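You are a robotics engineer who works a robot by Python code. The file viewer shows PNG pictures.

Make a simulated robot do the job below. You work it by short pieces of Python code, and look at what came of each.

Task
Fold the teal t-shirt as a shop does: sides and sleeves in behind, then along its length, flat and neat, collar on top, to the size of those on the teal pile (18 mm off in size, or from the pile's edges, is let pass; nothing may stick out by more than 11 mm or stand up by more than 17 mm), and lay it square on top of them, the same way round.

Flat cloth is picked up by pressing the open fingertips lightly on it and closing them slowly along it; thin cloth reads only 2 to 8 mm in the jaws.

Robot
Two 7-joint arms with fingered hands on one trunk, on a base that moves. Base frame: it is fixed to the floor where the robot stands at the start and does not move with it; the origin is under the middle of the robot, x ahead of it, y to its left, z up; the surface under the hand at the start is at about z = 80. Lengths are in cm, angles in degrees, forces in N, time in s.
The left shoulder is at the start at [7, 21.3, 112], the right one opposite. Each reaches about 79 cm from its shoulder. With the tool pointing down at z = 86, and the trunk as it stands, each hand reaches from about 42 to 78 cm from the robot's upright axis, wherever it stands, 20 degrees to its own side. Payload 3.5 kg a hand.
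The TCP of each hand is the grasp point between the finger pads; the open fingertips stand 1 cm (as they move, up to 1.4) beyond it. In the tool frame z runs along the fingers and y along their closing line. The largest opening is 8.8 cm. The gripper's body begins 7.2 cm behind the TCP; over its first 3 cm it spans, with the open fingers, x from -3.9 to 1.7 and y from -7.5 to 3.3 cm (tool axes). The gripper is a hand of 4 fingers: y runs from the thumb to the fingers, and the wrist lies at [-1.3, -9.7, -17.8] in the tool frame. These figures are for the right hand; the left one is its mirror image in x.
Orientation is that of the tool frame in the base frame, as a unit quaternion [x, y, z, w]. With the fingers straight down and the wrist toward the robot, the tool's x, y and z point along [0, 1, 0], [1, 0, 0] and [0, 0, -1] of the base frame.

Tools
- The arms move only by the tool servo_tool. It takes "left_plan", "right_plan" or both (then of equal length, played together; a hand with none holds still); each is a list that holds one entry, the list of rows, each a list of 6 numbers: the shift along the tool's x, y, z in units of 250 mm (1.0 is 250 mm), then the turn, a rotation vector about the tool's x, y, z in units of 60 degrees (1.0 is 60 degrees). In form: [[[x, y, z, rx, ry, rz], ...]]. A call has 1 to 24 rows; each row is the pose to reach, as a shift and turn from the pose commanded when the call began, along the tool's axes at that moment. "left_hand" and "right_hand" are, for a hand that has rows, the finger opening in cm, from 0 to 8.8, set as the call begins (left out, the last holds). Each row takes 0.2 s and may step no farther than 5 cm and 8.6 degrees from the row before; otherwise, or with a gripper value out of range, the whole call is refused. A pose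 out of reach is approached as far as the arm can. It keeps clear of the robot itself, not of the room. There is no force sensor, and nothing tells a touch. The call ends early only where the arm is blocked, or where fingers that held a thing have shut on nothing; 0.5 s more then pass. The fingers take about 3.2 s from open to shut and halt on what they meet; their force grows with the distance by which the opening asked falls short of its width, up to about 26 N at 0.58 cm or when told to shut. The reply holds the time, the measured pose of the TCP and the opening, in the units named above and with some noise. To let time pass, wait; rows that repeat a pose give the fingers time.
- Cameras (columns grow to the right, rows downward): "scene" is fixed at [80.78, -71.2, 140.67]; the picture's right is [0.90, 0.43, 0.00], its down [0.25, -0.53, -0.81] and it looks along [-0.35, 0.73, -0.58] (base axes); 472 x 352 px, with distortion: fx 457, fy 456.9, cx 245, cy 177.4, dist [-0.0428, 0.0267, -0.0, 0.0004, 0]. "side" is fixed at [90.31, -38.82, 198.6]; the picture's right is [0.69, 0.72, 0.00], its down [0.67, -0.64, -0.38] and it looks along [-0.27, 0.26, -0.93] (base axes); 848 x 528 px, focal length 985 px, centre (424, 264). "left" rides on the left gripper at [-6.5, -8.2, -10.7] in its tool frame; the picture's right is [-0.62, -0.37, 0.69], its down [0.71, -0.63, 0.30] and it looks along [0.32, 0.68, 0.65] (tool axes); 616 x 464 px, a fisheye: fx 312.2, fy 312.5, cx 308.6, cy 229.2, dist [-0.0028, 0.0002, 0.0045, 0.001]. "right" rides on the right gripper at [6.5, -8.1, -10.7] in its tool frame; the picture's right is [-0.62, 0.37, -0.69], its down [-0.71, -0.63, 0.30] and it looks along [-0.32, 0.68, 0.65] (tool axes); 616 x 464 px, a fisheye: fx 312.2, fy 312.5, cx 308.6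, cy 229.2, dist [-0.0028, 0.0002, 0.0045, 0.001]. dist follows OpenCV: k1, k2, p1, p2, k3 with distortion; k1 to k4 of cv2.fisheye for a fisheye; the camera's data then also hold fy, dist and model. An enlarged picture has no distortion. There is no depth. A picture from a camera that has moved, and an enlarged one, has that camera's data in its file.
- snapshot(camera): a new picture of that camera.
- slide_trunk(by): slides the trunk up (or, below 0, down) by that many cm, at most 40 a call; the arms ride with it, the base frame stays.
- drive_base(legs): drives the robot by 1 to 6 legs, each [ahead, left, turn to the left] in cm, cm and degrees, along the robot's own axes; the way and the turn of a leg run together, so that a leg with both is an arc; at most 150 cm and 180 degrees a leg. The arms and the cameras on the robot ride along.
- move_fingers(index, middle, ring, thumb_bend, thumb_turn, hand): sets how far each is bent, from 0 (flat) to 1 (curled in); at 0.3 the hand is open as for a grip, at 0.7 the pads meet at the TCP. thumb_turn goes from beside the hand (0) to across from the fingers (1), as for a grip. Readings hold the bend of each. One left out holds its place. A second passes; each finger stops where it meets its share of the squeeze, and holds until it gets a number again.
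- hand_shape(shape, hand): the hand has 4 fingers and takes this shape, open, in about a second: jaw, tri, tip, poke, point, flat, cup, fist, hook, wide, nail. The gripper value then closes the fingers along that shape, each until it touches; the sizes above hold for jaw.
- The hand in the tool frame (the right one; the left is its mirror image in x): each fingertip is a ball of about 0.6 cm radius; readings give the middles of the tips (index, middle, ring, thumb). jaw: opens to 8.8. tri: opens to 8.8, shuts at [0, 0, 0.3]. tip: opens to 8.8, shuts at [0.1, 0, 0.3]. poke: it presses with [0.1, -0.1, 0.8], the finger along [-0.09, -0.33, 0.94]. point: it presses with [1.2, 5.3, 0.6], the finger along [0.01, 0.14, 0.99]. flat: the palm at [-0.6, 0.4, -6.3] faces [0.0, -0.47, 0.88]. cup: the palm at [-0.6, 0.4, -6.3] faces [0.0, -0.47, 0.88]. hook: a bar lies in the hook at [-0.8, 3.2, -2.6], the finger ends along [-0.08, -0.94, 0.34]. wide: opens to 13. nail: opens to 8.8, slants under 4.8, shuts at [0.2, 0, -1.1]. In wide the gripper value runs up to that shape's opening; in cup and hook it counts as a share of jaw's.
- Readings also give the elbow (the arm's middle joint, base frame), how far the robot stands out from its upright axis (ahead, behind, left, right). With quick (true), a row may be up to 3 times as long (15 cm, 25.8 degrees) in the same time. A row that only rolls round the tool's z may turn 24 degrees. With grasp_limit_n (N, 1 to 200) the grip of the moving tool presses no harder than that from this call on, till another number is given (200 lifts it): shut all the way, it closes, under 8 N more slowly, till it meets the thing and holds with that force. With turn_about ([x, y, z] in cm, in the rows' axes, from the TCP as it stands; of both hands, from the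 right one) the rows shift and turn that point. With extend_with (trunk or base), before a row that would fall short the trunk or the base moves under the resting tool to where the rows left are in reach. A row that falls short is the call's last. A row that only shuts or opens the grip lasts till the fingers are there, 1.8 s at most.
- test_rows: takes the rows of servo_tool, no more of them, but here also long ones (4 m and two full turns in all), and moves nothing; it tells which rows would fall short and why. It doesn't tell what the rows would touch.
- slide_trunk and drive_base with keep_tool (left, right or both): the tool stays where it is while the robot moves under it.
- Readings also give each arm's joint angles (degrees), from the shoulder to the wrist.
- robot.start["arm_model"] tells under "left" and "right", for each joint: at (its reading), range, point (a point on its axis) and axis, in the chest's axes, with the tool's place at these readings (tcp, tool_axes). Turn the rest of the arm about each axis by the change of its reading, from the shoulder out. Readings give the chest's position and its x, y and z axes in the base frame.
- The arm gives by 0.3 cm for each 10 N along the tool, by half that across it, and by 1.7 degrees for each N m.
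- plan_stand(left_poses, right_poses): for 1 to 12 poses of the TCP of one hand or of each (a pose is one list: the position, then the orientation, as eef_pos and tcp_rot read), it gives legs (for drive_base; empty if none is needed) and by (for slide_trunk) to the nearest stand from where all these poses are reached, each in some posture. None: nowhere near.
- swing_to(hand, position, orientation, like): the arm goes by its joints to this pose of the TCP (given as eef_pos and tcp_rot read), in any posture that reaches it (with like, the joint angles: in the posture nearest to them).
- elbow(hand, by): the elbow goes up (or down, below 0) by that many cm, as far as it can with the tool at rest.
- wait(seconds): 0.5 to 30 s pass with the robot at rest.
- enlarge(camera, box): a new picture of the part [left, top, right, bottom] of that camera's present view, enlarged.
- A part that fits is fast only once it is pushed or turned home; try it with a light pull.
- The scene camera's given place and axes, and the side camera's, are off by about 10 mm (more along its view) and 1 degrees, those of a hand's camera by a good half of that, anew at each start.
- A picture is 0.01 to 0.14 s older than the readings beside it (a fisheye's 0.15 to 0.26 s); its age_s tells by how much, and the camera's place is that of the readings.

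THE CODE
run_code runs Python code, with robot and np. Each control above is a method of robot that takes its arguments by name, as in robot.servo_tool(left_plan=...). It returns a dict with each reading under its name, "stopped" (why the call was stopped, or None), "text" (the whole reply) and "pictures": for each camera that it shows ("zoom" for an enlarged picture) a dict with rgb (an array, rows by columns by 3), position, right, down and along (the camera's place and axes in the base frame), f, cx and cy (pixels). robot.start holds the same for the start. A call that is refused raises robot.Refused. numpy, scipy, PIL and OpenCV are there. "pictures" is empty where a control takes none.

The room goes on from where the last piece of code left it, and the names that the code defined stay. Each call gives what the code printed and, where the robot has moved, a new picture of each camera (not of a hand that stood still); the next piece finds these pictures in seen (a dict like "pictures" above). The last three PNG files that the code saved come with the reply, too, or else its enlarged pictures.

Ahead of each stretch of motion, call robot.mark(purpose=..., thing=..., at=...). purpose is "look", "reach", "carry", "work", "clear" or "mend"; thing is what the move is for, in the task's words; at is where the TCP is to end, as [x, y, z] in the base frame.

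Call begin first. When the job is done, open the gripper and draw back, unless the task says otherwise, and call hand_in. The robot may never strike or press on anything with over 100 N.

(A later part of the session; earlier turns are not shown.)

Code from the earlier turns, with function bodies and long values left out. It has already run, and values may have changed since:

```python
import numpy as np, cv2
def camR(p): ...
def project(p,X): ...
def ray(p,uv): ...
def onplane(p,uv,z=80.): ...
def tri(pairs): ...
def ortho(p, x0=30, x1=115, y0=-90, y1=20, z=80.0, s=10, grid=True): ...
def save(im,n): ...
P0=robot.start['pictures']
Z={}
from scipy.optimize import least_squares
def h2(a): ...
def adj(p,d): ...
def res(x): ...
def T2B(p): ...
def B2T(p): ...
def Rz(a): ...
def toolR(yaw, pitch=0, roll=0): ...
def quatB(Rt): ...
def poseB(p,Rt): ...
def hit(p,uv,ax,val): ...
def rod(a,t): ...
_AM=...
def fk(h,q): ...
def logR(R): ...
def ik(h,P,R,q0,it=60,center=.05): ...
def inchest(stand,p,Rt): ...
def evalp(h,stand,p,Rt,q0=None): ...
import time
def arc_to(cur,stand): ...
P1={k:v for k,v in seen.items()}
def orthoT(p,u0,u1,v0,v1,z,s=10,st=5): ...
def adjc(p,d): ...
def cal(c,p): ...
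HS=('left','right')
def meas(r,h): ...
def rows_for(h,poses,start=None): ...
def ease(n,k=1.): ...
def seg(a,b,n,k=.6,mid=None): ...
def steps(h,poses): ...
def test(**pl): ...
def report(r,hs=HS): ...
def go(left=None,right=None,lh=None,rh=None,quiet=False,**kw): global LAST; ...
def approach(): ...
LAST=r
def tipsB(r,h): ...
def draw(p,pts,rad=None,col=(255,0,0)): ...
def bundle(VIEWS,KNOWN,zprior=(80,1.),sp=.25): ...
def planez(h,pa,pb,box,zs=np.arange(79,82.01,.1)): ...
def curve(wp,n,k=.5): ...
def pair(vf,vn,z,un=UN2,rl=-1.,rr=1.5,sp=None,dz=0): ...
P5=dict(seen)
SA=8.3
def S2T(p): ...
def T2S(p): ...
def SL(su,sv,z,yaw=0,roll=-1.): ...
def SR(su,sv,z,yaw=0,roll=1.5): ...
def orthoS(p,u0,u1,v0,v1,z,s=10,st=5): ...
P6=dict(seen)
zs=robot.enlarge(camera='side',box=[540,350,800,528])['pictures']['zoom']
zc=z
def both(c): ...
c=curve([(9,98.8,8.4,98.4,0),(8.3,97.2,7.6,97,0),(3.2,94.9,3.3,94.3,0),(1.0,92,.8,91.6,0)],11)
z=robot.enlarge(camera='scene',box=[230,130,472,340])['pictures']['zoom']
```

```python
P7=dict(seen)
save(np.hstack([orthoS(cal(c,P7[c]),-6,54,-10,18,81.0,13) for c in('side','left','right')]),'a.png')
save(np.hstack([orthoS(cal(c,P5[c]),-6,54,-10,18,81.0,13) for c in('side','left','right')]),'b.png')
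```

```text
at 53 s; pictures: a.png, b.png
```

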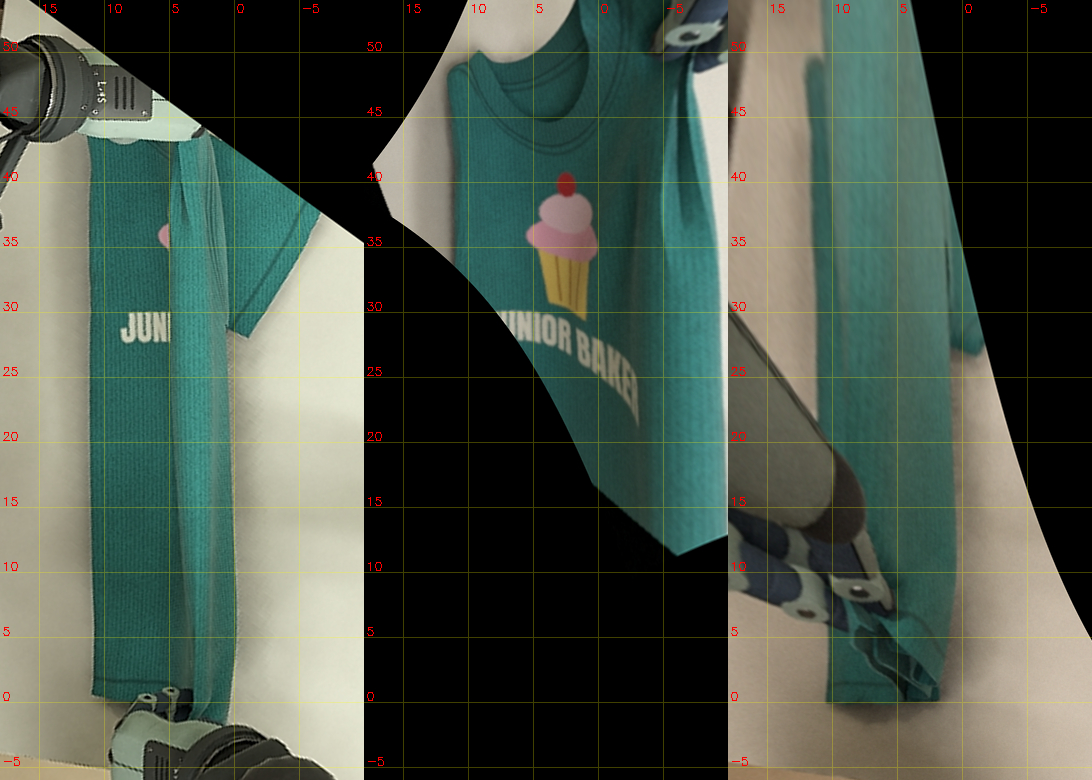

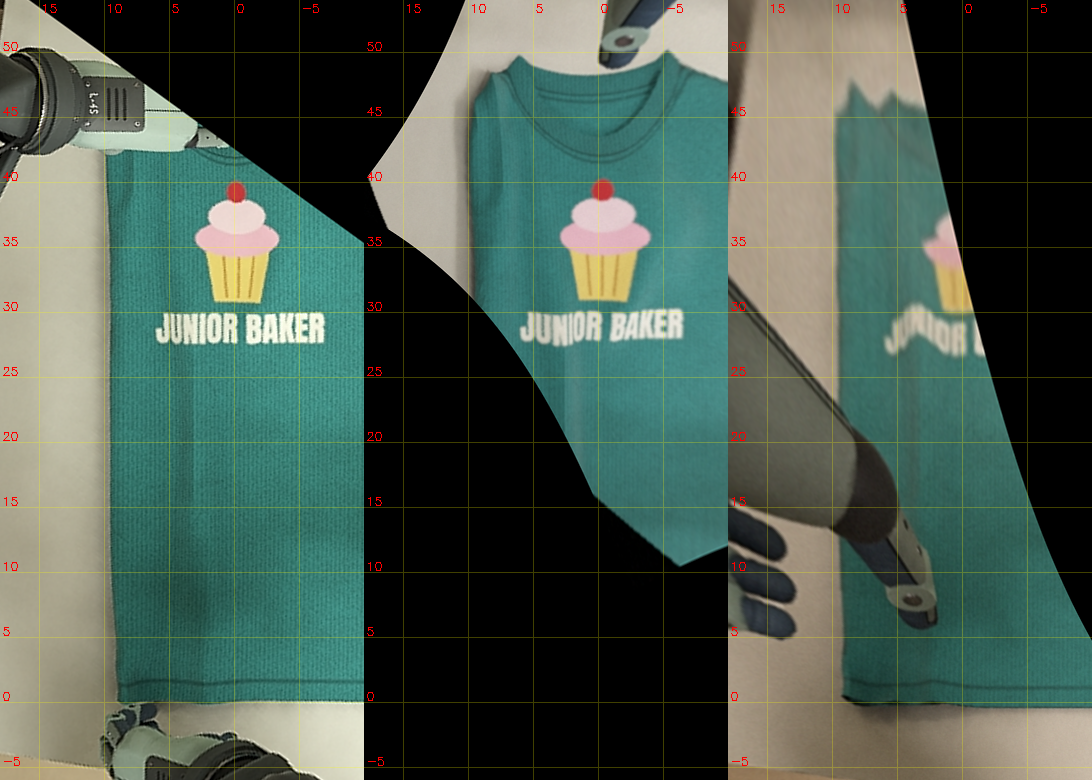

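```python
c=curve([(1.0,92,.8,91.6,0),(-1.5,90.8,-1.6,90.4,2),(-3.6,88.8,-3.7,88.4,6)],6)
r=go(*both(c))
def look(box=(-6,54,-14,18),z=81.,s=12,cams=('side','left','right'),name='a.png'):
    P={c:robot.snapshot(camera=c)['pictures'][c] for c in cams}
    save(np.hstack([orthoS(cal(c,P[c]),*box,z,s) for c in cams]),name); return P
P8=look()
```

```text
t 54.4 chest z 107.04
left p [45.61 10.27 88.81] err [-0.05  0.11  0.01] rot err [ 0.1  0.  -0. ] gap 0.0 bend [0.69, 0.71, 0.72, 0.7, 1.0] 
   tips [[-0.56, 0.3, 0.39], [0.97, 0.27, 0.38], [2.27, -0.07, 0.01], [-0.03, -0.9, 0.25]] q [118.5, 33.9, 6.6, 51.6, -21.0, -59.5, -68.0]
right p [ 3.19  4.06 88.53] err [-0.04  0.19  0.13] rot err [-0.1  0.2  0.2] gap 0.0 bend [0.71, 0.71, 0.72, 0.68, 1.0] 
   tips [[0.64, 0.02, 0.25], [-1.01, 0.08, 0.5], [-2.26, -0.1, 0.08], [-0.17, -1.08, 0.33]] q [115.8, 3.7, 69.8, 116.5, 16.0, -17.6, -86.2]
at 55 s; pictures: scene, right, left, side, a.png
```

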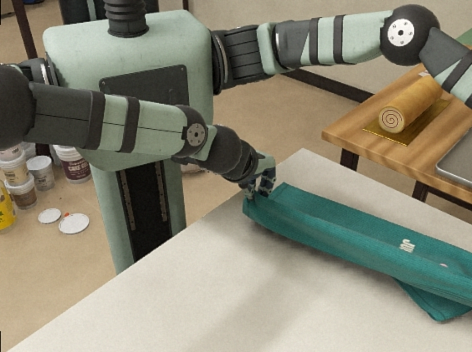

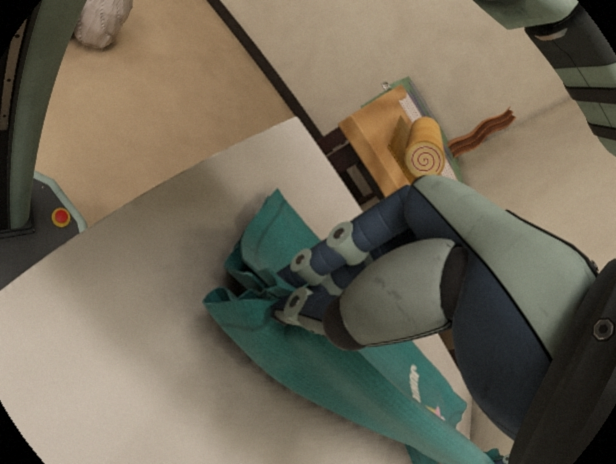

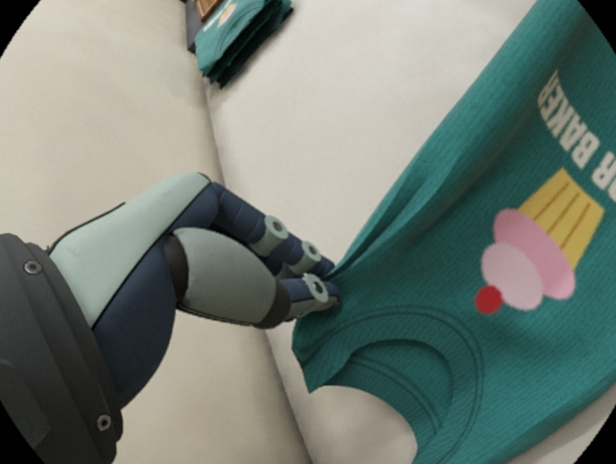

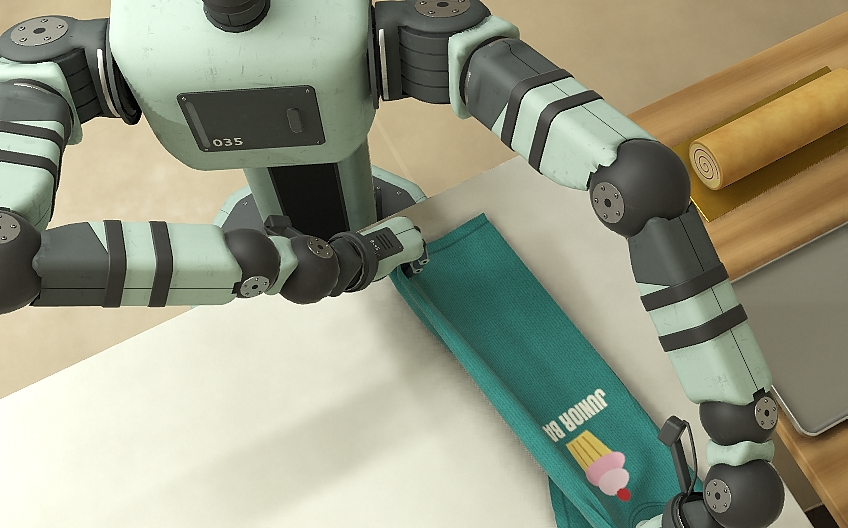

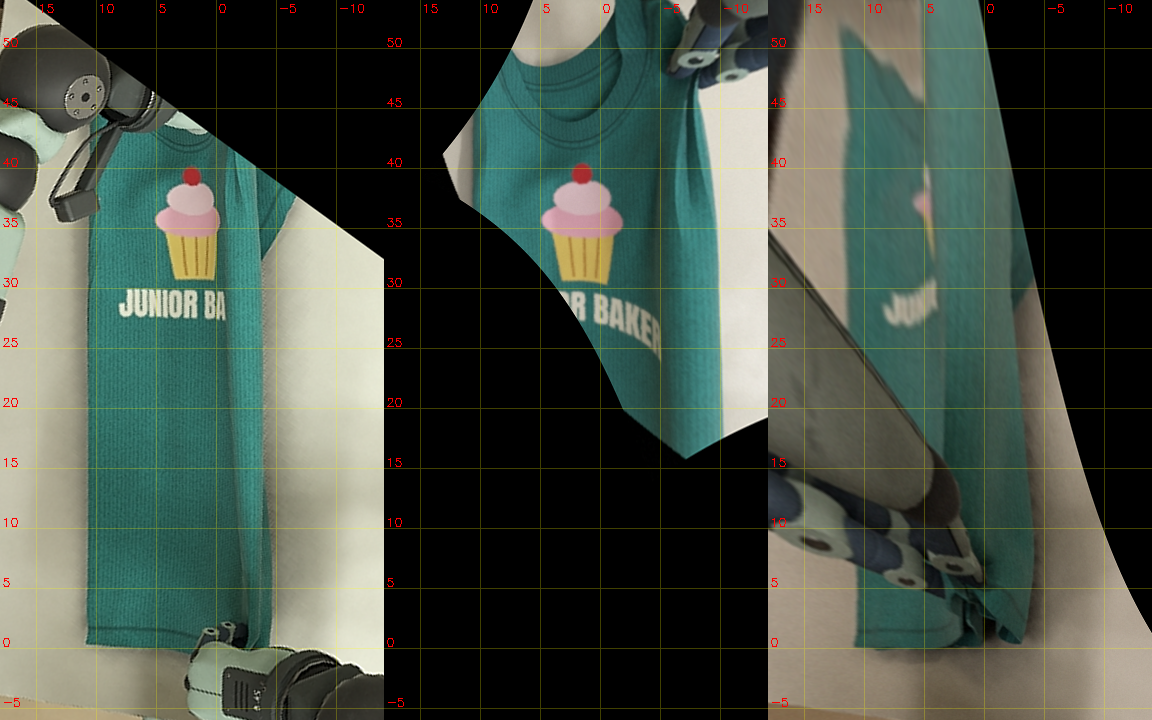

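```python
c=curve([(-3.6,88.8,-3.7,88.4,6),(-5.0,86.9,-5.1,86.6,10),(-7.0,84.3,-7.1,84.2,16),(-8.2,82.5,-8.3,82.4,20)],9)
pl,pr=both(c); t=test(left=pl,right=pr)
if 'short' not in t['text']:
    r=go(pl,pr); P8=look(); robot.enlarge(camera='right',box=[150,160,390,400])
```

```text
every row is in reach
left fingertips at the last pose, as now bent (base frame): [[96.0, -21.7, 82.1], [97.6, -22.0, 82.1], [98.9, -21.9, 82.6], [96.8, -20.7, 82.5]]
right fingertips at the last pose, as now bent (base frame): [[53.6, -15.4, 82.3], [55.2, -15.4, 82.1], [56.4, -15.9, 82.4], [54.2, -16.4, 81.9]]
t 57.6 chest z 106.97
left p [46.35  5.72 82.55] err [0.02 0.12 0.05] rot err [-0.2 -0.1 -0. ] gap 0.0 bend [0.69, 0.71, 0.72, 0.7, 1.0] 
   tips [[-0.56, 0.3, 0.39], [0.97, 0.27, 0.38], [2.27, -0.07, 0.01], [-0.03, -0.9, 0.25]] q [105.8, 20.5, 5.6, 39.5, -13.9, -60.4, -64.7]
right p [ 3.83 -0.49 82.51] err [-0.06  0.2   0.11] rot err [-0.   0.2 -0. ] gap 0.0 bend [0.71, 0.71, 0.72, 0.69, 1.0] 
   tips [[0.64, 0.02, 0.25], [-1.0, 0.1, 0.37], [-2.26, -0.1, 0.08], [-0.17, -1.08, 0.33]] q [100.6, 16.1, 59.0, 115.6, 5.4, -20.4, -106.1]
at 58 s; pictures: scene, right, left, side, a.png
```

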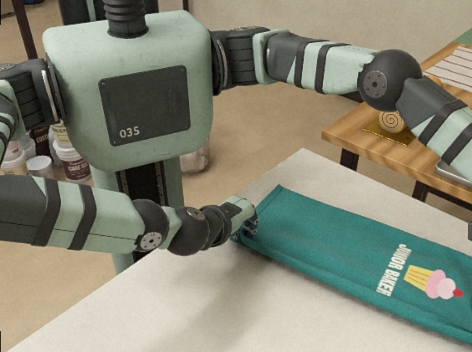

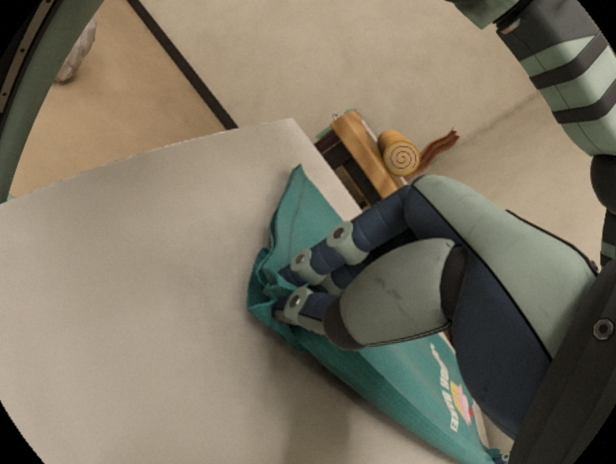

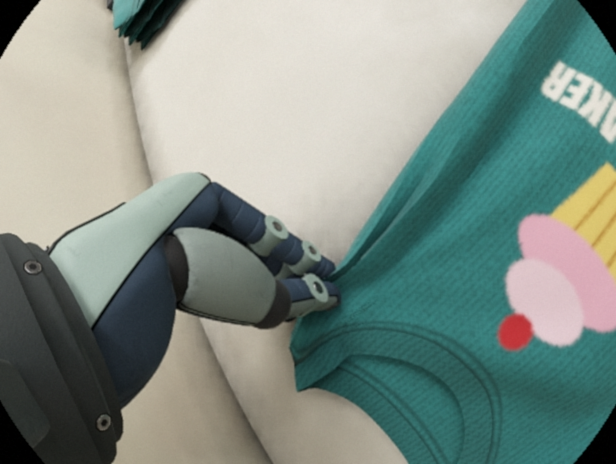

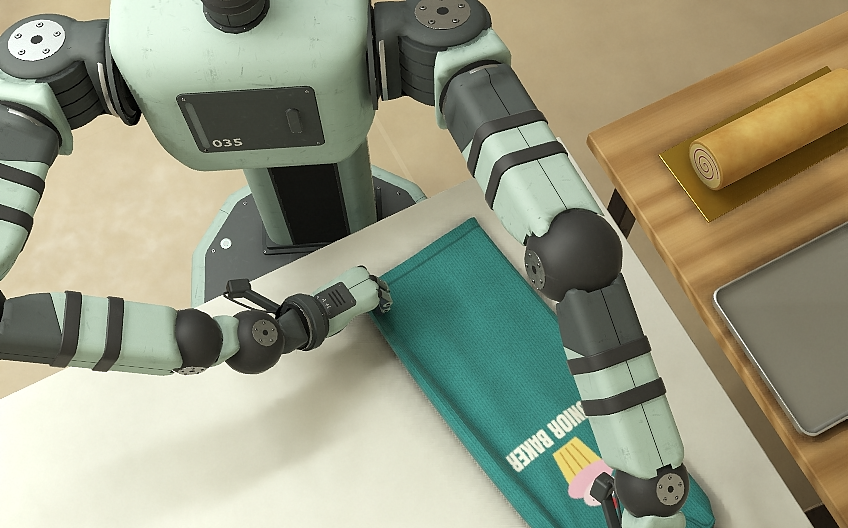

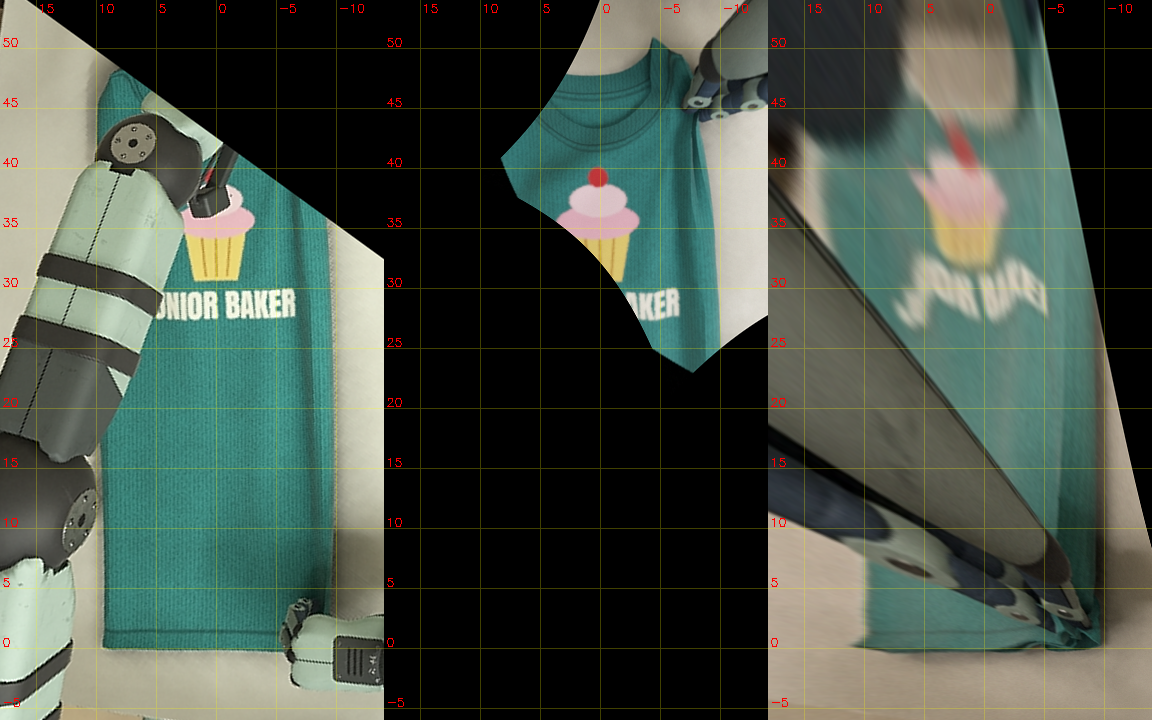

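```python
robot.mark(purpose='clear',thing='teal t-shirt',at=[float(a) for a in T2B(S2T([42,-6,93]))])
al=SL(44.2,-8.5,82.6,roll=19); ar=SR(1.75,-8.6,82.5,roll=21.5)
r=go([al]*5,[ar]*5,lh=4.0,rh=4.0,quiet=True)
bl=SL(42,-4,94,yaw=10,roll=5); br=SR(4,-11,93,yaw=-10,roll=8)
r=go(seg(al,bl,8,mid=al[0]+np.array([0,-1.5,7.])),seg(ar,br,8,mid=ar[0]+np.array([0,-1.5,7.])))
P9=look(box=(-6,54,-16,16))
z=robot.enlarge(camera='scene',box=[210,170,472,352])['pictures']['zoom']; save(cv2.resize(z['rgb'],None,fx=2,fy=2,interpolation=cv2.INTER_CUBIC),'c.png')
```

```text
t 60.9 chest z 106.94
left p [43.31  9.6  94.  ] err [0.01 0.2  0.  ] rot err [0.1 0.1 0.1] gap 4.01 bend [0.52, 0.52, 0.52, 0.51, 1.0] 
   tips [[-0.5, 2.55, 0.36], [0.98, 2.52, 0.28], [2.35, 2.58, -0.02], [0.01, -2.77, 0.24]] q [134.9, 31.4, -1.0, 68.4, -15.6, -51.1, -61.1]
right p [ 6.65 -2.8  93.12] err [-0.05  0.21  0.12] rot err [-0.1 -0.   0. ] gap 3.93 bend [0.51, 0.52, 0.52, 0.52, 1.0] 
   tips [[0.47, 2.7, 0.44], [-0.96, 2.57, 0.27], [-2.24, 2.78, 0.04], [0.05, -2.73, 0.21]] q [121.7, 17.8, 69.0, 118.8, 17.5, -23.0, -82.5]
at 61 s; pictures: scene, right, left, side, a.png, c.png
```

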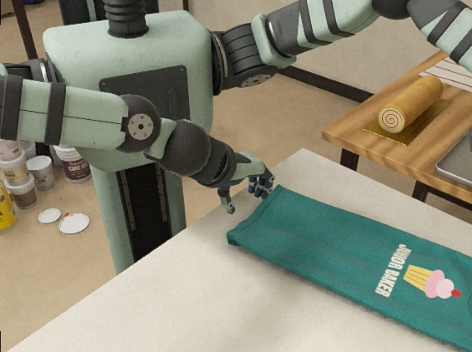

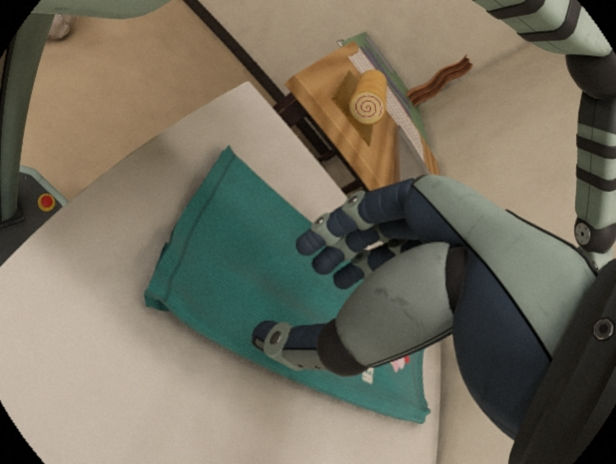

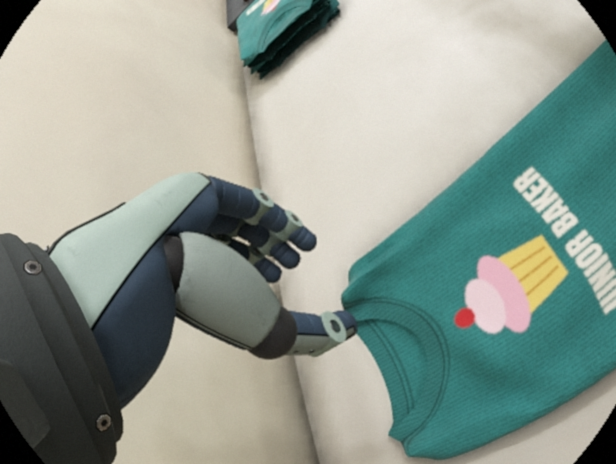

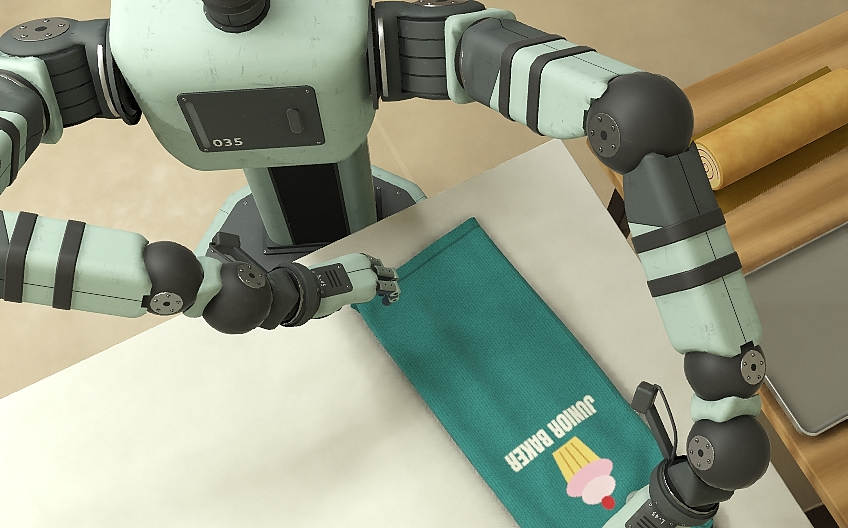

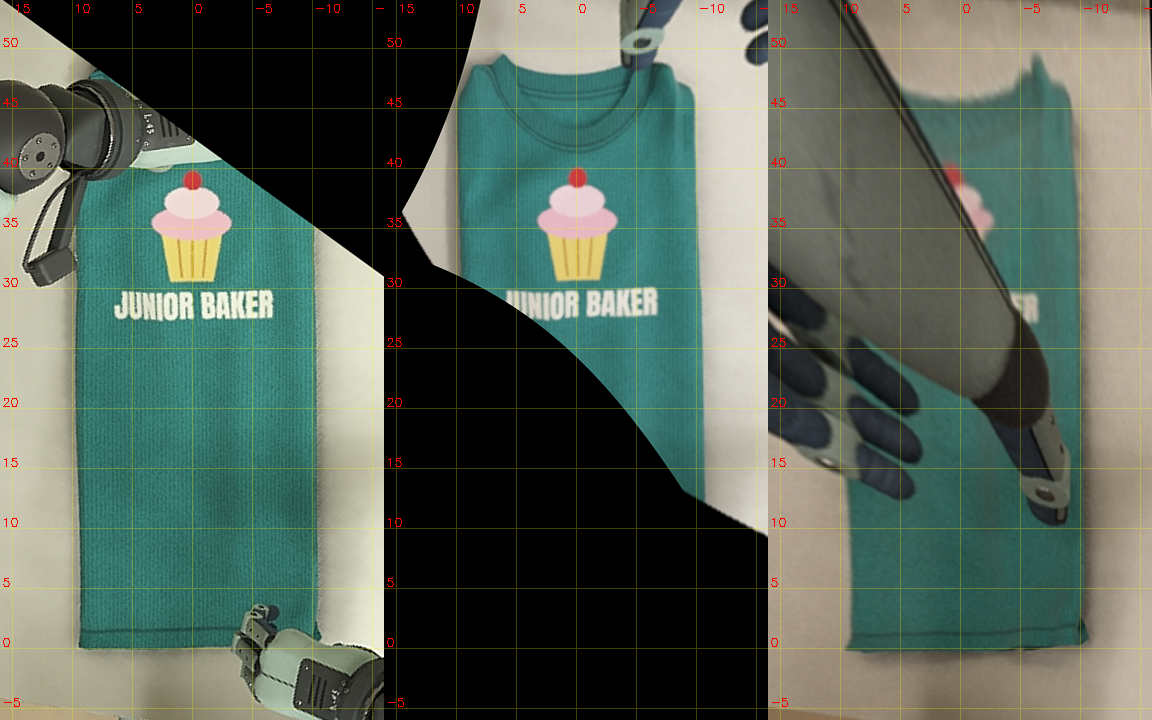

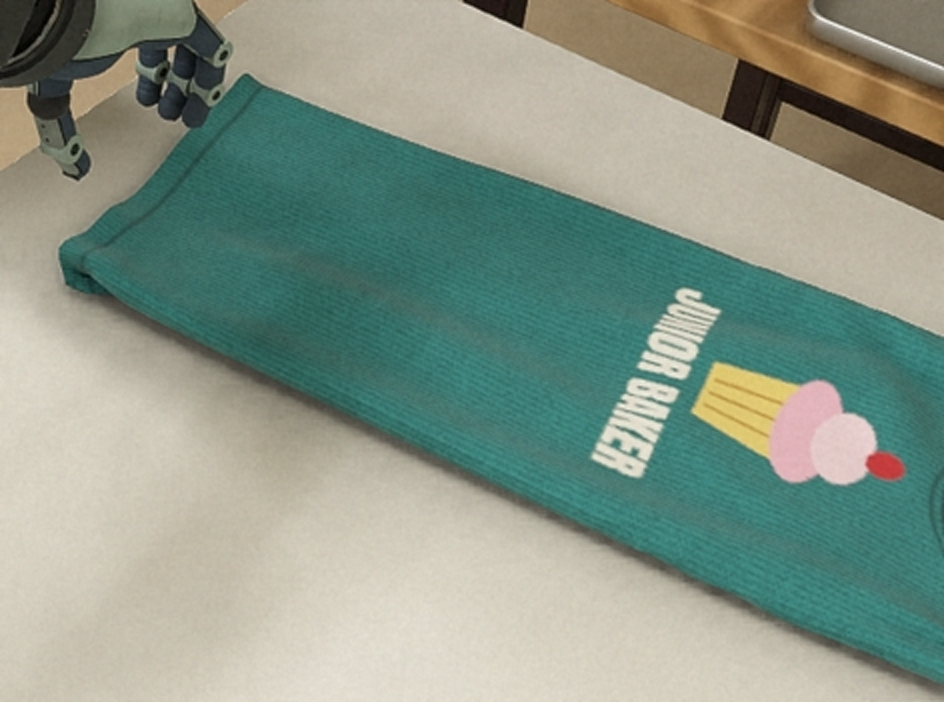

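```python
Z['a']=robot.enlarge(camera='right',box=[110,210,240,340])['pictures']['zoom']; Z['b']=robot.enlarge(camera='scene',box=[210,200,290,260])['pictures']['zoom']; Z['c']=robot.enlarge(camera='left',box=[310,240,534,464])['pictures']['zoom']
```

```text
at 61 s; pictures: 107_zoom.png, 108_zoom.png, 109_zoom.png
```

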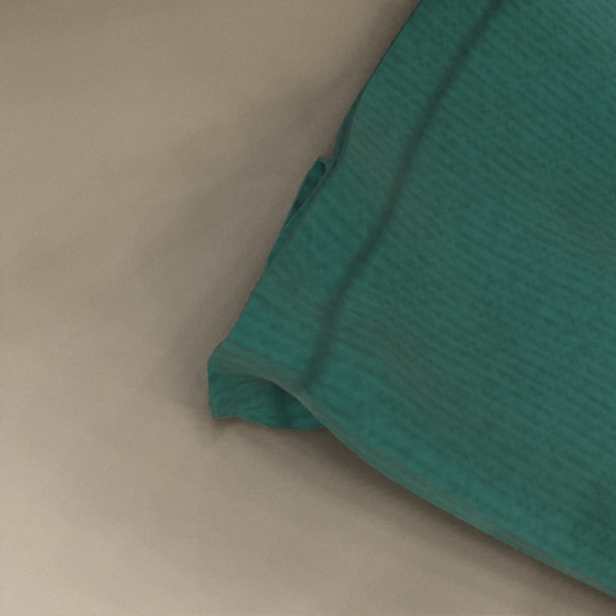

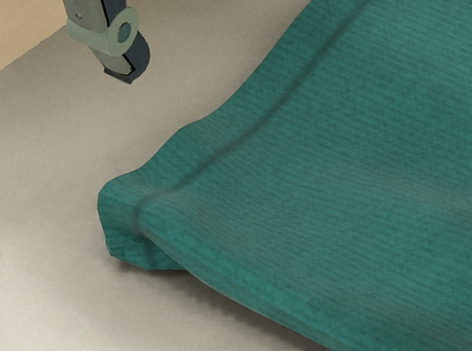

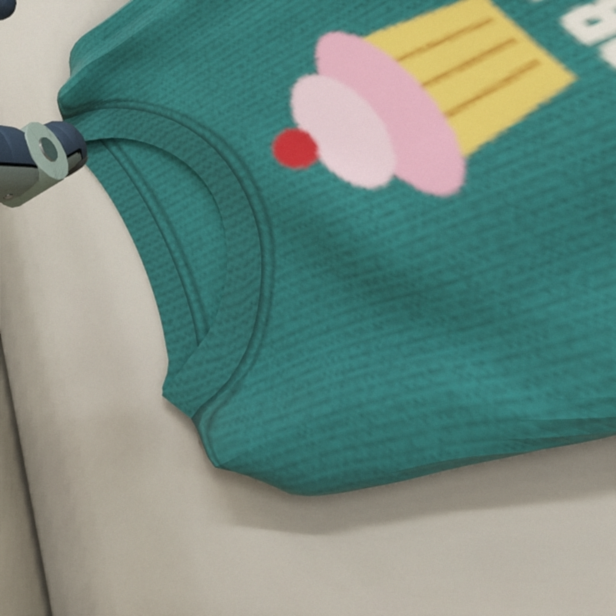

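```python
q=cal('right',P0['right'])
print('right leg',B2T(onplane(q,h2([(281,827),(290,818),(345,884)]),0)).round(1))
print('left leg',B2T(onplane(q,h2([(50,432),(63,430)]),0)).round(1),B2T(onplane(cal('left',P0['left']),h2([(1024,679),(1043,671)]),0)).round(1))
q=cal('right',P1['right']); print('side wall foot',B2T(onplane(q,h2([(570,820),(560,920)]),0)).round(1)); print('grey table',B2T(onplane(q,h2([(520,805),(920,808),(620,210)]),80)).round(1))
qs=cal('side',P9['side']); qc=cal('scene',robot.snapshot(camera='scene')['pictures']['scene'])
ch=B2T(np.array(LAST['chest position'])); print('chest',ch,LAST['robot x, y, heading'])
def torob(X): return (Rz(23.35)@(B2T(X)-[ch[0],ch[1],0])).round(1)
X,e=tri([(qs,(178,92)),(qc,(103,80))]); print('plate corner',torob(X),e)
X,e=tri([(qs,(327,138)),(qc,(190,130))]); print('plate corner2',torob(X),e)
for uv in [(88,152),(100,158),(180,140)]: print(uv,[torob(onplane(qc,uv,z)[0]) for z in (80,84,88,92)])
for uv in [(264,252),(353,238),(376,225)]: print(uv,[torob(onplane(qs,uv,z)[0]) for z in (20,24,28)])
save(cv2.resize(P0['right']['rgb'][380:464,110:210],None,fx=6,fy=6,interpolation=cv2.INTER_CUBIC),'a.png')
robot.enlarge(camera='scene',box=[50,60,250,260]);
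```

```text
right leg [[ -3.2 -56.3   0. ]
 [ -0.7 -56.1   0. ]
 [ -1.2 -73.4   0. ]]
left leg [[-3.1 26.4 -0. ]
 [-0.6 25.7  0. ]] [[-1.6 28.7  0. ]
 [-1.8 24.9  0. ]]
side wall foot [[ -12.4 -142.2    0. ]
 [ -38.5 -142.8    0. ]]
grey table [[  -4.7  -69.3   80. ]
 [  -5.6 -155.2   80. ]
 [  63.4  -70.4   80. ]]
chest [-24.38307398   0.15067574 106.94      ] [26.78, -6.9, -39.9]
plate corner [ 12.3  -6.9 110.2] [2.272142583469583, 1.5094592990373492]
plate corner2 [11.4  7.2 96.8] [0.5083667650379338, 0.3095177956030725]
(88, 152) [array([-16.7, -10.4,  80. ]), array([-10.1, -10.7,  84. ]), array([ -3.5, -10.9,  88. ]), array([  3. , -11.2,  92. ])]
(100, 158) [array([-12.8,  -8.2,  80. ]), array([-6.5, -8.6, 84. ]), array([-0.1, -9. , 88. ]), array([ 6.2, -9.5, 92. ])]
(180, 140) [array([-12.3,  11.7,  80. ]), array([-6.1,  9.9, 84. ]), array([ 0.2,  8.2, 88. ]), array([ 6.5,  6.5, 92. ])]
(264, 252) [array([ -7.6, -12.5,  20. ]), array([ -5.9, -11.9,  24. ]), array([ -4.2, -11.3,  28. ])]
(353, 238) [array([-9.2,  5.2, 20. ]), array([-7.5,  5.4, 24. ]), array([-5.7,  5.6, 28. ])]
(376, 225) [array([-11.7,   9.9,  20. ]), array([-9.9, 10. , 24. ]), array([-8.1, 10.1, 28. ])]
at 61 s; pictures: a.png
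```

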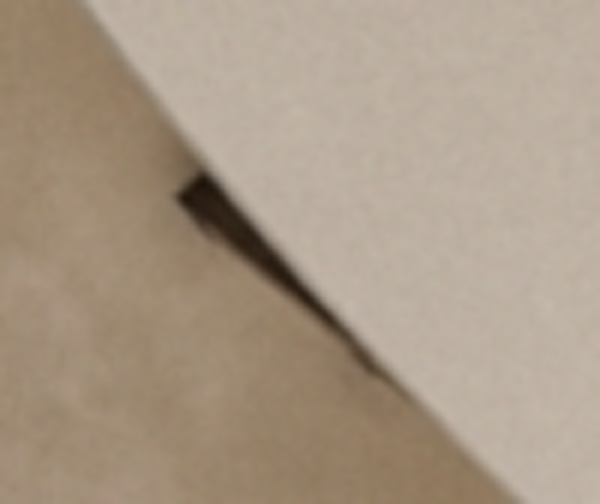

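```python
import itertools
PU=42.8; HS2=6.0
def lay_eval(st,far,yf,yn,pitch,rollend):
    near='left' if far=='right' else 'right'; ms=[]
    for h,u,yw in((far,PU+HS2,yf),(near,PU-HS2,yn)):
        q0=[110,20,40,60,0,-40,-80]
        for v,z,ro in [(-31,110,0),(-44,99,rollend/2),(-57,88.3,rollend)]:
            q,e,mg,pts=evalp(h,st,[u,v,z],toolR(yw,pitch,ro),q0); q0=q; ms.append(min(mg,q[3]-15) if e<.1 else -e)
    return min(ms),np.round(ms)
out=[]
for far,yf,yn in(('left',-90,90),('right',90,-90),('left',-90,-90),('right',90,90)):
  for pitch in(0,12,24):
    b=[]
    for (u,v) in((-13,-26.4),(-17,-28),(-21,-30.5),(-26,-35)):
      for ph in(15,0,-10,-20,-30,-40):
        for z in(110,116):
            m,ms=lay_eval((u,v,ph,z),far,yf,yn,pitch,10); b.append((round(float(m),1),(u,v,ph,z),ms.tolist()))
    b.sort(key=lambda a:-a[0]); print(far,yf,yn,pitch,b[0],[x[:2] for x in b if x[1][0]<=-17][:2])
```

```text
left -90 90 0 (-5.8, (-13, -26.4, -30, 116), [28.0, 43.0, -6.0, -1.0, 16.0, -4.0]) [(-12.3, (-17, -28, -30, 110)), (-18.4, (-17, -28, -20, 110))]
left -90 90 12 (9.0, (-13, -26.4, -30, 116), [23.0, 46.0, 9.0, 10.0, 24.0, 19.0]) [(-8.1, (-17, -28, -30, 110)), (-18.7, (-17, -28, -30, 116))]
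left -90 90 24 (15.9, (-13, -26.4, -30, 116), [20.0, 46.0, 19.0, 16.0, 30.0, 35.0]) [(6.9, (-17, -28, -30, 116)), (5.4, (-17, -28, -30, 110))]
right 90 -90 0 (-17.7, (-13, -26.4, -20, 116), [-11.0, -18.0, -14.0, 27.0, 39.0, 5.0]) [(-23.9, (-26, -35, 15, 110)), (-24.9, (-17, -28, -40, 110))]
right 90 -90 12 (-10.1, (-13, -26.4, -10, 110), [-0.0, 15.0, -2.0, 26.0, 26.0, -10.0]) [(-23.3, (-17, -28, 0, 110)), (-23.6, (-21, -30.5, 0, 110))]
right 90 -90 24 (-6.3, (-13, -26.4, -10, 110), [22.0, 40.0, 20.0, 25.0, 28.0, -6.0]) [(-6.7, (-17, -28, -10, 110)), (-16.2, (-17, -28, -20, 116))]
left -90 -90 0 (-21.3, (-13, -26.4, -10, 110), [23.0, -5.0, -21.0, -14.0, -1.0, 23.0]) [(-22.8, (-17, -28, -20, 110)), (-25.8, (-17, -28, -10, 110))]
left -90 -90 12 (-20.2, (-13, -26.4, -20, 110), [29.0, 29.0, -20.0, -19.0, -2.0, 19.0]) [(-23.0, (-17, -28, -10, 110)), (-25.8, (-21, -30.5, 0, 110))]
left -90 -90 24 (-14.7, (-13, -26.4, -10, 110), [32.0, 17.0, -15.0, -10.0, 13.0, 29.0]) [(-21.6, (-17, -28, -20, 110)), (-21.9, (-17, -28, -10, 110))]
right 90 90 0 (-24.9, (-17, -28, -40, 110), [-23.0, -25.0, -19.0, -9.0, 4.0, -17.0]) [(-24.9, (-17, -28, -40, 110)), (-36.8, (-26, -35, -30, 110))]
right 90 90 12 (-20.0, (-13, -26.4, -40, 110), [-20.0, -19.0, -19.0, -14.0, -6.0, -10.0]) [(-31.9, (-17, -28, -30, 110)), (-36.8, (-17, -28, -20, 110))]
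right 90 90 24 (-31.5, (-13, -26.4, -30, 110), [-6.0, -13.0, -8.0, -32.0, -20.0, -28.0]) [(-33.0, (-26, -35, -20, 110)), (-33.6, (-26, -35, -40, 110))]
at 61 s; pictures: none, as the robot has not moved
```

```python
def ik2(h,P,R,q0,mg=3):
    m=_AM[h]; lo,hi=m['rg'][:,0]+mg,m['rg'][:,1]-mg; lo=lo.copy(); lo[3]=14; mid=(lo+hi)/2; half=(hi-lo)/2
    def f(q):
        p,r,pts,axs=fk(h,q); f.c=(p,pts,axs); return np.r_[p-P,20*logR(r@R.T),.25*((q-mid)/half)**4*np.sign(q-mid)]
    def J(q):
        p,r,pts,axs=fk(h,q); return np.vstack([np.radians(np.cross(axs,p-pts).T),np.radians(20*axs.T),np.diag(np.abs(((q-mid)/half)**3)/half)])
    s=least_squares(f,np.clip(q0,lo+.1,hi-.1),J,bounds=(lo,hi),max_nfev=40,xtol=1e-4,ftol=1e-4); q=s.x
    return q,np.linalg.norm(s.fun[:6]),fk(h,q)[2]
def ev2(h,st,p,Rt,q0=(115,25,45,70,0,-35,-80)):
    P,R=inchest(st,p,Rt); q,e,pts=ik2(h,P,R,np.array(q0,float)); rg=_AM[h]['rg']; mg=np.minimum(q-rg[:,0],rg[:,1]-q); mg[3]=min(mg[3],q[3]-12)
    return q,(mg.min() if e<.15 else -e),pts
A=23.7; SC=-.4
def grip(far,pos,ang,pitch,roll=0,hs=6.):
    # pos: ridge centre (table frame), ang: collar direction; left wrist toward the collar, right wrist toward the hem
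    Q=Rz(ang-90); out={}
    for h in HS:
        d=hs if h==far else -hs
        out[h]=(np.asarray(pos,float)+Q@[d,0,0],Q@toolR(-90 if h=='left' else 90,pitch,roll))
    return out
def score(st,gs):
    ms=[]
    for h in HS:
        q0=(115,25,45,70,0,-35,-80)
        for g in gs: q0,m,_=ev2(h,st,*g[h],q0); ms.append(m)
    return round(float(min(ms)),1),np.round(ms).tolist()
t0=time.time()
for far in HS:
  for pitch in(0,12):
    gs=[grip(far,S2T([A,SC,z]),SA,pitch) for z in(81.6,106)]
    b=sorted([(score((u,v,ph,z),gs),(u,v,ph,z)) for u,v in((-24.4,.15),(-18,-2),(-12,-4.5)) for ph in(-23.35,-10,0,10) for z in(107,114)],key=lambda a:-a[0][0]); print('grasp',far,pitch,b[:3])
    gs=[grip(far,[PU,v,z],90,pitch,ro) for v,z,ro in[(-31,110,0),(-57,88.3,10)]]
    b=sorted([(score((u,v,ph,z),gs),(u,v,ph,z)) for u,v in((-9,-25),(-12,-26)) for ph in(-5,-12,-20,-28,-35) for z in(114,)],key=lambda a:-a[0][0]); print('  lay',far,pitch,b[:3])
print(time.time()-t0)
```

```text
grasp left 0 [((4.1, [5.0, 11.0, 4.0, 9.0]), (-18, -2, 10, 114)), ((3.0, [13.0, 5.0, 7.0, 3.0]), (-24.4, 0.15, 0, 114)), ((-0.2, [7.0, -0.0, 4.0, 9.0]), (-18, -2, 10, 107))]
  lay left 0 [((-0.2, [27.0, 23.0, 4.0, -0.0]), (-9, -25, -35, 114)), ((-0.6, [35.0, -1.0, 15.0, 30.0]), (-9, -25, -28, 114)), ((-1.7, [35.0, -2.0, 7.0, 8.0]), (-12, -26, -28, 114))]
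grasp left 12 [((-0.6, [-1.0, -0.0, 3.0, 3.0]), (-24.4, 0.15, 10, 114)), ((-1.8, [12.0, 8.0, -2.0, -1.0]), (-18, -2, 10, 107)), ((-1.9, [9.0, 17.0, -2.0, -1.0]), (-18, -2, 10, 114))]
  lay left 12 [((12.4, [24.0, 28.0, 12.0, 29.0]), (-9, -25, -35, 114)), ((12.0, [31.0, 12.0, 22.0, 39.0]), (-9, -25, -28, 114)), ((10.6, [33.0, 11.0, 15.0, 34.0]), (-12, -26, -28, 114))]
grasp right 0 [((15.0, [15.0, 19.0, 15.0, 22.0]), (-18, -2, 0, 114)), ((14.2, [27.0, 15.0, 16.0, 14.0]), (-24.4, 0.15, -10, 114)), ((9.9, [19.0, 21.0, 10.0, 13.0]), (-18, -2, -10, 114))]
  lay right 0 [((-2.5, [37.0, -2.0, 12.0, -2.0]), (-9, -25, -12, 114)), ((-3.7, [38.0, -3.0, -2.0, -4.0]), (-12, -26, -12, 114)), ((-4.0, [33.0, 6.0, -2.0, -4.0]), (-9, -25, -20, 114))]
grasp right 12 [((11.9, [28.0, 12.0, 12.0, 14.0]), (-24.4, 0.15, 0, 114)), ((9.1, [16.0, 16.0, 9.0, 19.0]), (-18, -2, 10, 114)), ((6.3, [18.0, 6.0, 11.0, 13.0]), (-18, -2, 10, 107))]
  lay right 12 [((-1.6, [35.0, -2.0, 23.0, 15.0]), (-9, -25, -12, 114)), ((-1.6, [29.0, 10.0, 8.0, -2.0]), (-9, -25, -20, 114)), ((-1.7, [36.0, -2.0, 15.0, -1.0]), (-12, -26, -12, 114))]
4.1299073696136475
at 61 s; pictures: none, as the robot has not moved
```

```python
for pitch in(14,18,22):
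    gs=[grip('right',S2T([A,SC,z]),SA,pitch) for z in(81.6,106)]
    b=sorted([(score((u,v,ph,z),gs),(u,v,ph,z)) for u,v in((-24.4,.15),(-22,0),(-26,3)) for ph in(-10,-5,0,5,10) for z in(107,112)],key=lambda a:-a[0][0]); print('grasp',pitch,b[:3])
    gs=[grip('right',[PU,v,z],90,pitch,ro) for v,z,ro in[(-31,110,0),(-56.5,88.3,0)]]
    b=sorted([(score((u,v,ph,z),gs),(u,v,ph,z)) for u,v in((-9,-25),(-12,-26)) for ph in(-5,-10,-15,-20) for z in(107,112)],key=lambda a:-a[0][0]); print('  lay',pitch,b[:4])
for far,pitch in(('right',18),('left',6)):
    gs=[grip(far,S2T([A,SC,z]),SA,pitch) for z in(81.6,106)]
    print(far,'grasp',robot.plan_stand(**{h+'_poses':[poseB(*g[h]) for g in gs] for h in HS})['text'])
    gs=[grip(far,[PU,v,z],90,pitch,0) for v,z in[(-31,110),(-56.5,88.3)]]
    print(far,'lay',robot.plan_stand(**{h+'_poses':[poseB(*g[h]) for g in gs] for h in HS})['text'])
```

```text
grasp 14 [((11.2, [29.0, 12.0, 11.0, 12.0]), (-26, 3, -5, 112)), ((11.0, [24.0, 11.0, 11.0, 17.0]), (-22, 0, 5, 112)), ((9.8, [29.0, 10.0, 10.0, 12.0]), (-24.4, 0.15, 0, 112))]
  lay 14 [((14.2, [32.0, 14.0, 19.0, 26.0]), (-9, -25, -15, 112)), ((14.0, [29.0, 14.0, 15.0, 28.0]), (-9, -25, -15, 107)), ((7.7, [29.0, 22.0, 9.0, 8.0]), (-9, -25, -20, 112)), ((6.1, [33.0, 6.0, 11.0, 24.0]), (-12, -26, -10, 107))]
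grasp 18 [((10.0, [31.0, 10.0, 11.0, 13.0]), (-26, 3, 0, 112)), ((9.1, [23.0, 9.0, 10.0, 18.0]), (-22, 0, 10, 112)), ((8.2, [29.0, 8.0, 9.0, 13.0]), (-24.4, 0.15, 5, 112))]
  lay 18 [((14.6, [32.0, 15.0, 22.0, 31.0]), (-9, -25, -15, 112)), ((14.4, [29.0, 14.0, 18.0, 33.0]), (-9, -25, -15, 107)), ((12.8, [27.0, 22.0, 13.0, 21.0]), (-9, -25, -20, 112)), ((12.7, [32.0, 16.0, 13.0, 14.0]), (-12, -26, -15, 112))]
grasp 22 [((7.6, [30.0, 11.0, 8.0, 10.0]), (-26, 3, 0, 112)), ((7.6, [26.0, 8.0, 11.0, 14.0]), (-26, 3, 5, 112)), ((7.3, [25.0, 10.0, 7.0, 14.0]), (-22, 0, 10, 112))]
  lay 22 [((16.3, [32.0, 17.0, 16.0, 24.0]), (-12, -26, -15, 112)), ((16.0, [24.0, 22.0, 16.0, 28.0]), (-9, -25, -20, 112)), ((15.0, [29.0, 15.0, 25.0, 38.0]), (-9, -25, -15, 112)), ((14.6, [28.0, 15.0, 21.0, 38.0]), (-9, -25, -15, 107))]
right grasp legs: [[7.5, 0.0, 0.0], [0.0, 0.0, 30.0]]
by: 0.0
right lay legs: None
by: None
left grasp legs: None
by: None
left lay legs: None
by: None
at 61 s; pictures: scene, side
```

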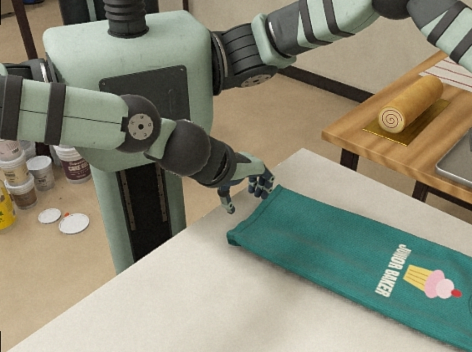

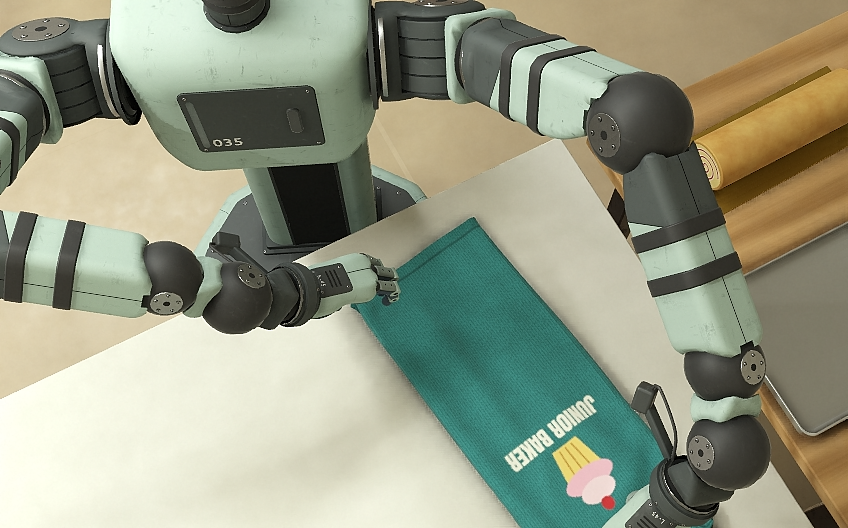

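```python
def stand_of(res):
    if res.get('legs') is None: return None
    x,y,hd=LAST['robot x, y, heading']; p=np.array([x,y,0.])
    for a,l,t in res['legs']: p=p+Rz(hd)@[a,l,0]; hd+=t
    return B2T(p)[:2].round(1).tolist(),round(hd+16.55,1),res['by']
def ps(**k):
    r=robot.plan_stand(**{h+'_poses':[poseB(*p) for p in k[h]] for h in k}); return stand_of(r)
for u in(45,52,56,60,65,70): print('right single',u,ps(right=[([u,-20,90],toolR(0))]))
for pitch in(14,22,30):
  for v,z in[(-31,110),(-44,99),(-56.5,88.3)]:
    g=grip('right',[PU,v,z],90,pitch,0); print(pitch,v,z,'L',ps(left=[g['left']]),'R',ps(right=[g['right']]),'both',ps(left=[g['left']],right=[g['right']]))
```

```text
right single 45 ([-7.2, -15.8], -23.3, 0.0)
right single 52 ([-4.2, -8.9], -8.3, 0.0)
right single 56 ([-4.2, -8.9], -8.3, 0.0)
right single 60 ([-4.2, -8.9], 6.7, 0.0)
right single 65 ([-11.1, -5.9], 36.7, 0.0)
right single 70 ([-11.1, -5.9], 36.7, 0.0)
14 -31 110 L ([-14.1, -12.8], -23.3, 0.0) R ([-4.2, -8.9], -8.3, 20.0) both ([-4.2, -8.9], -8.3, 0.0)
14 -44 99 L ([-20.0, -26.6], -23.3, 0.0) R ([-4.2, -8.9], 6.7, 10.0) both ([-13.1, -29.6], 6.7, 0.0)
14 -56.5 88.3 L ([-13.1, -29.6], -23.3, 0.0) R ([-13.1, -29.6], 36.7, 0.0) both None
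22 -31 110 L ([-11.1, -5.9], -23.3, 0.0) R ([-4.2, -8.9], -8.3, 10.0) both ([-4.2, -8.9], -8.3, 0.0)
22 -44 99 L ([-17.0, -19.7], -23.3, 0.0) R ([-4.2, -8.9], 6.7, 0.0) both ([-13.1, -29.6], -8.3, 10.0)
22 -56.5 88.3 L ([-13.1, -29.6], -23.3, 0.0) R ([-10.1, -22.7], 36.7, 0.0) both None
30 -31 110 L ([-11.1, -5.9], -23.3, 0.0) R ([-4.2, -8.9], -8.3, 0.0) both ([-7.2, -15.8], -8.3, 0.0)
30 -44 99 L ([-17.0, -19.7], -23.3, 0.0) R ([-7.2, -15.8], -8.3, 0.0) both ([-13.1, -29.6], -23.3, 10.0)
30 -56.5 88.3 L ([-23.0, -33.5], -23.3, 0.0) R ([-10.1, -22.7], 6.7, 0.0) both None
at 61 s; pictures: scene, side
```

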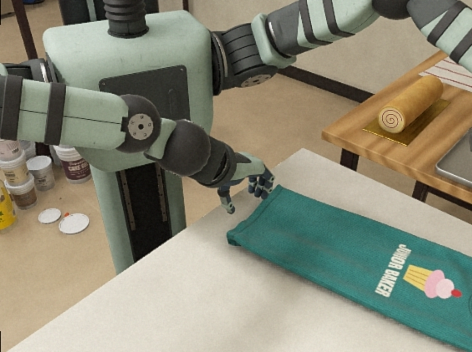

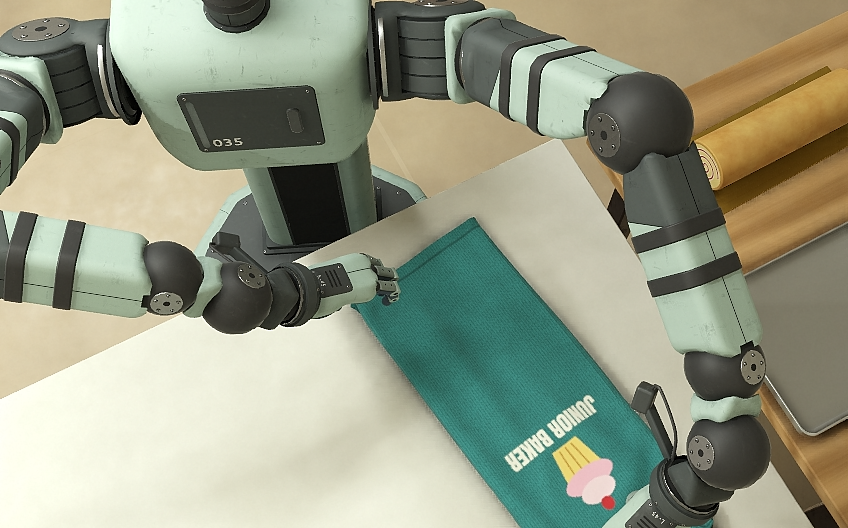

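```python
def cur_stand():
    x,y,hd=LAST['robot x, y, heading']; c=B2T(np.array(LAST['chest position'])); return (c[0],c[1],hd+16.55,c[2])
def virt(st,pose,now=None):
    now=cur_stand() if now is None else now
    P,R=inchest(st,*pose); return Rz(now[2])@P+[now[0],now[1],now[3]],Rz(now[2])@R
PIT=14; HSP=6.0
def G(pos,ang,pitch=None,roll=0,hs=None): return grip('right',pos,ang,PIT if pitch is None else pitch,roll,HSP if hs is None else hs)
def vtest(seq):
    r=robot.test_rows(**{h+'_plan':[rows_for(h,[virt(st,g[h]) for st,g in seq])] for h in HS}); print([l for l in r['text'].split('\n') if 'fingertips' not in l])
print(cur_stand())
c0=S2T([A,SC,0])
for zc in(107,112):
  for PIT in(14,20):
    SG=(-24.5,1,-2,zc); SLAY=(-9.5,-25,-15,zc)
    seq=[(SG,G(c0+[0,0,92],SA)),(SG,G(c0+[0,0,81.6],SA)),(SG,G(c0+[0,0,106],SA)),(SG,G([25,-2,108],45)),(SG,G([27,-12,109],100)),(SLAY,G([PU,-31,110],90)),(SLAY,G([PU,-44,99],90)),(SLAY,G([PU,-56.5,88.3],90))]
    print(zc,PIT); vtest(seq)
```

```text
(np.float64(-24.383073982185056), np.float64(0.15067574220943264), -23.349999999999998, np.float64(106.94))
107 14
['every row is in reach']
107 20
['every row is in reach']
112 14
['every row is in reach']
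112 20
['every row is in reach']
at 61 s; pictures: scene, side
```

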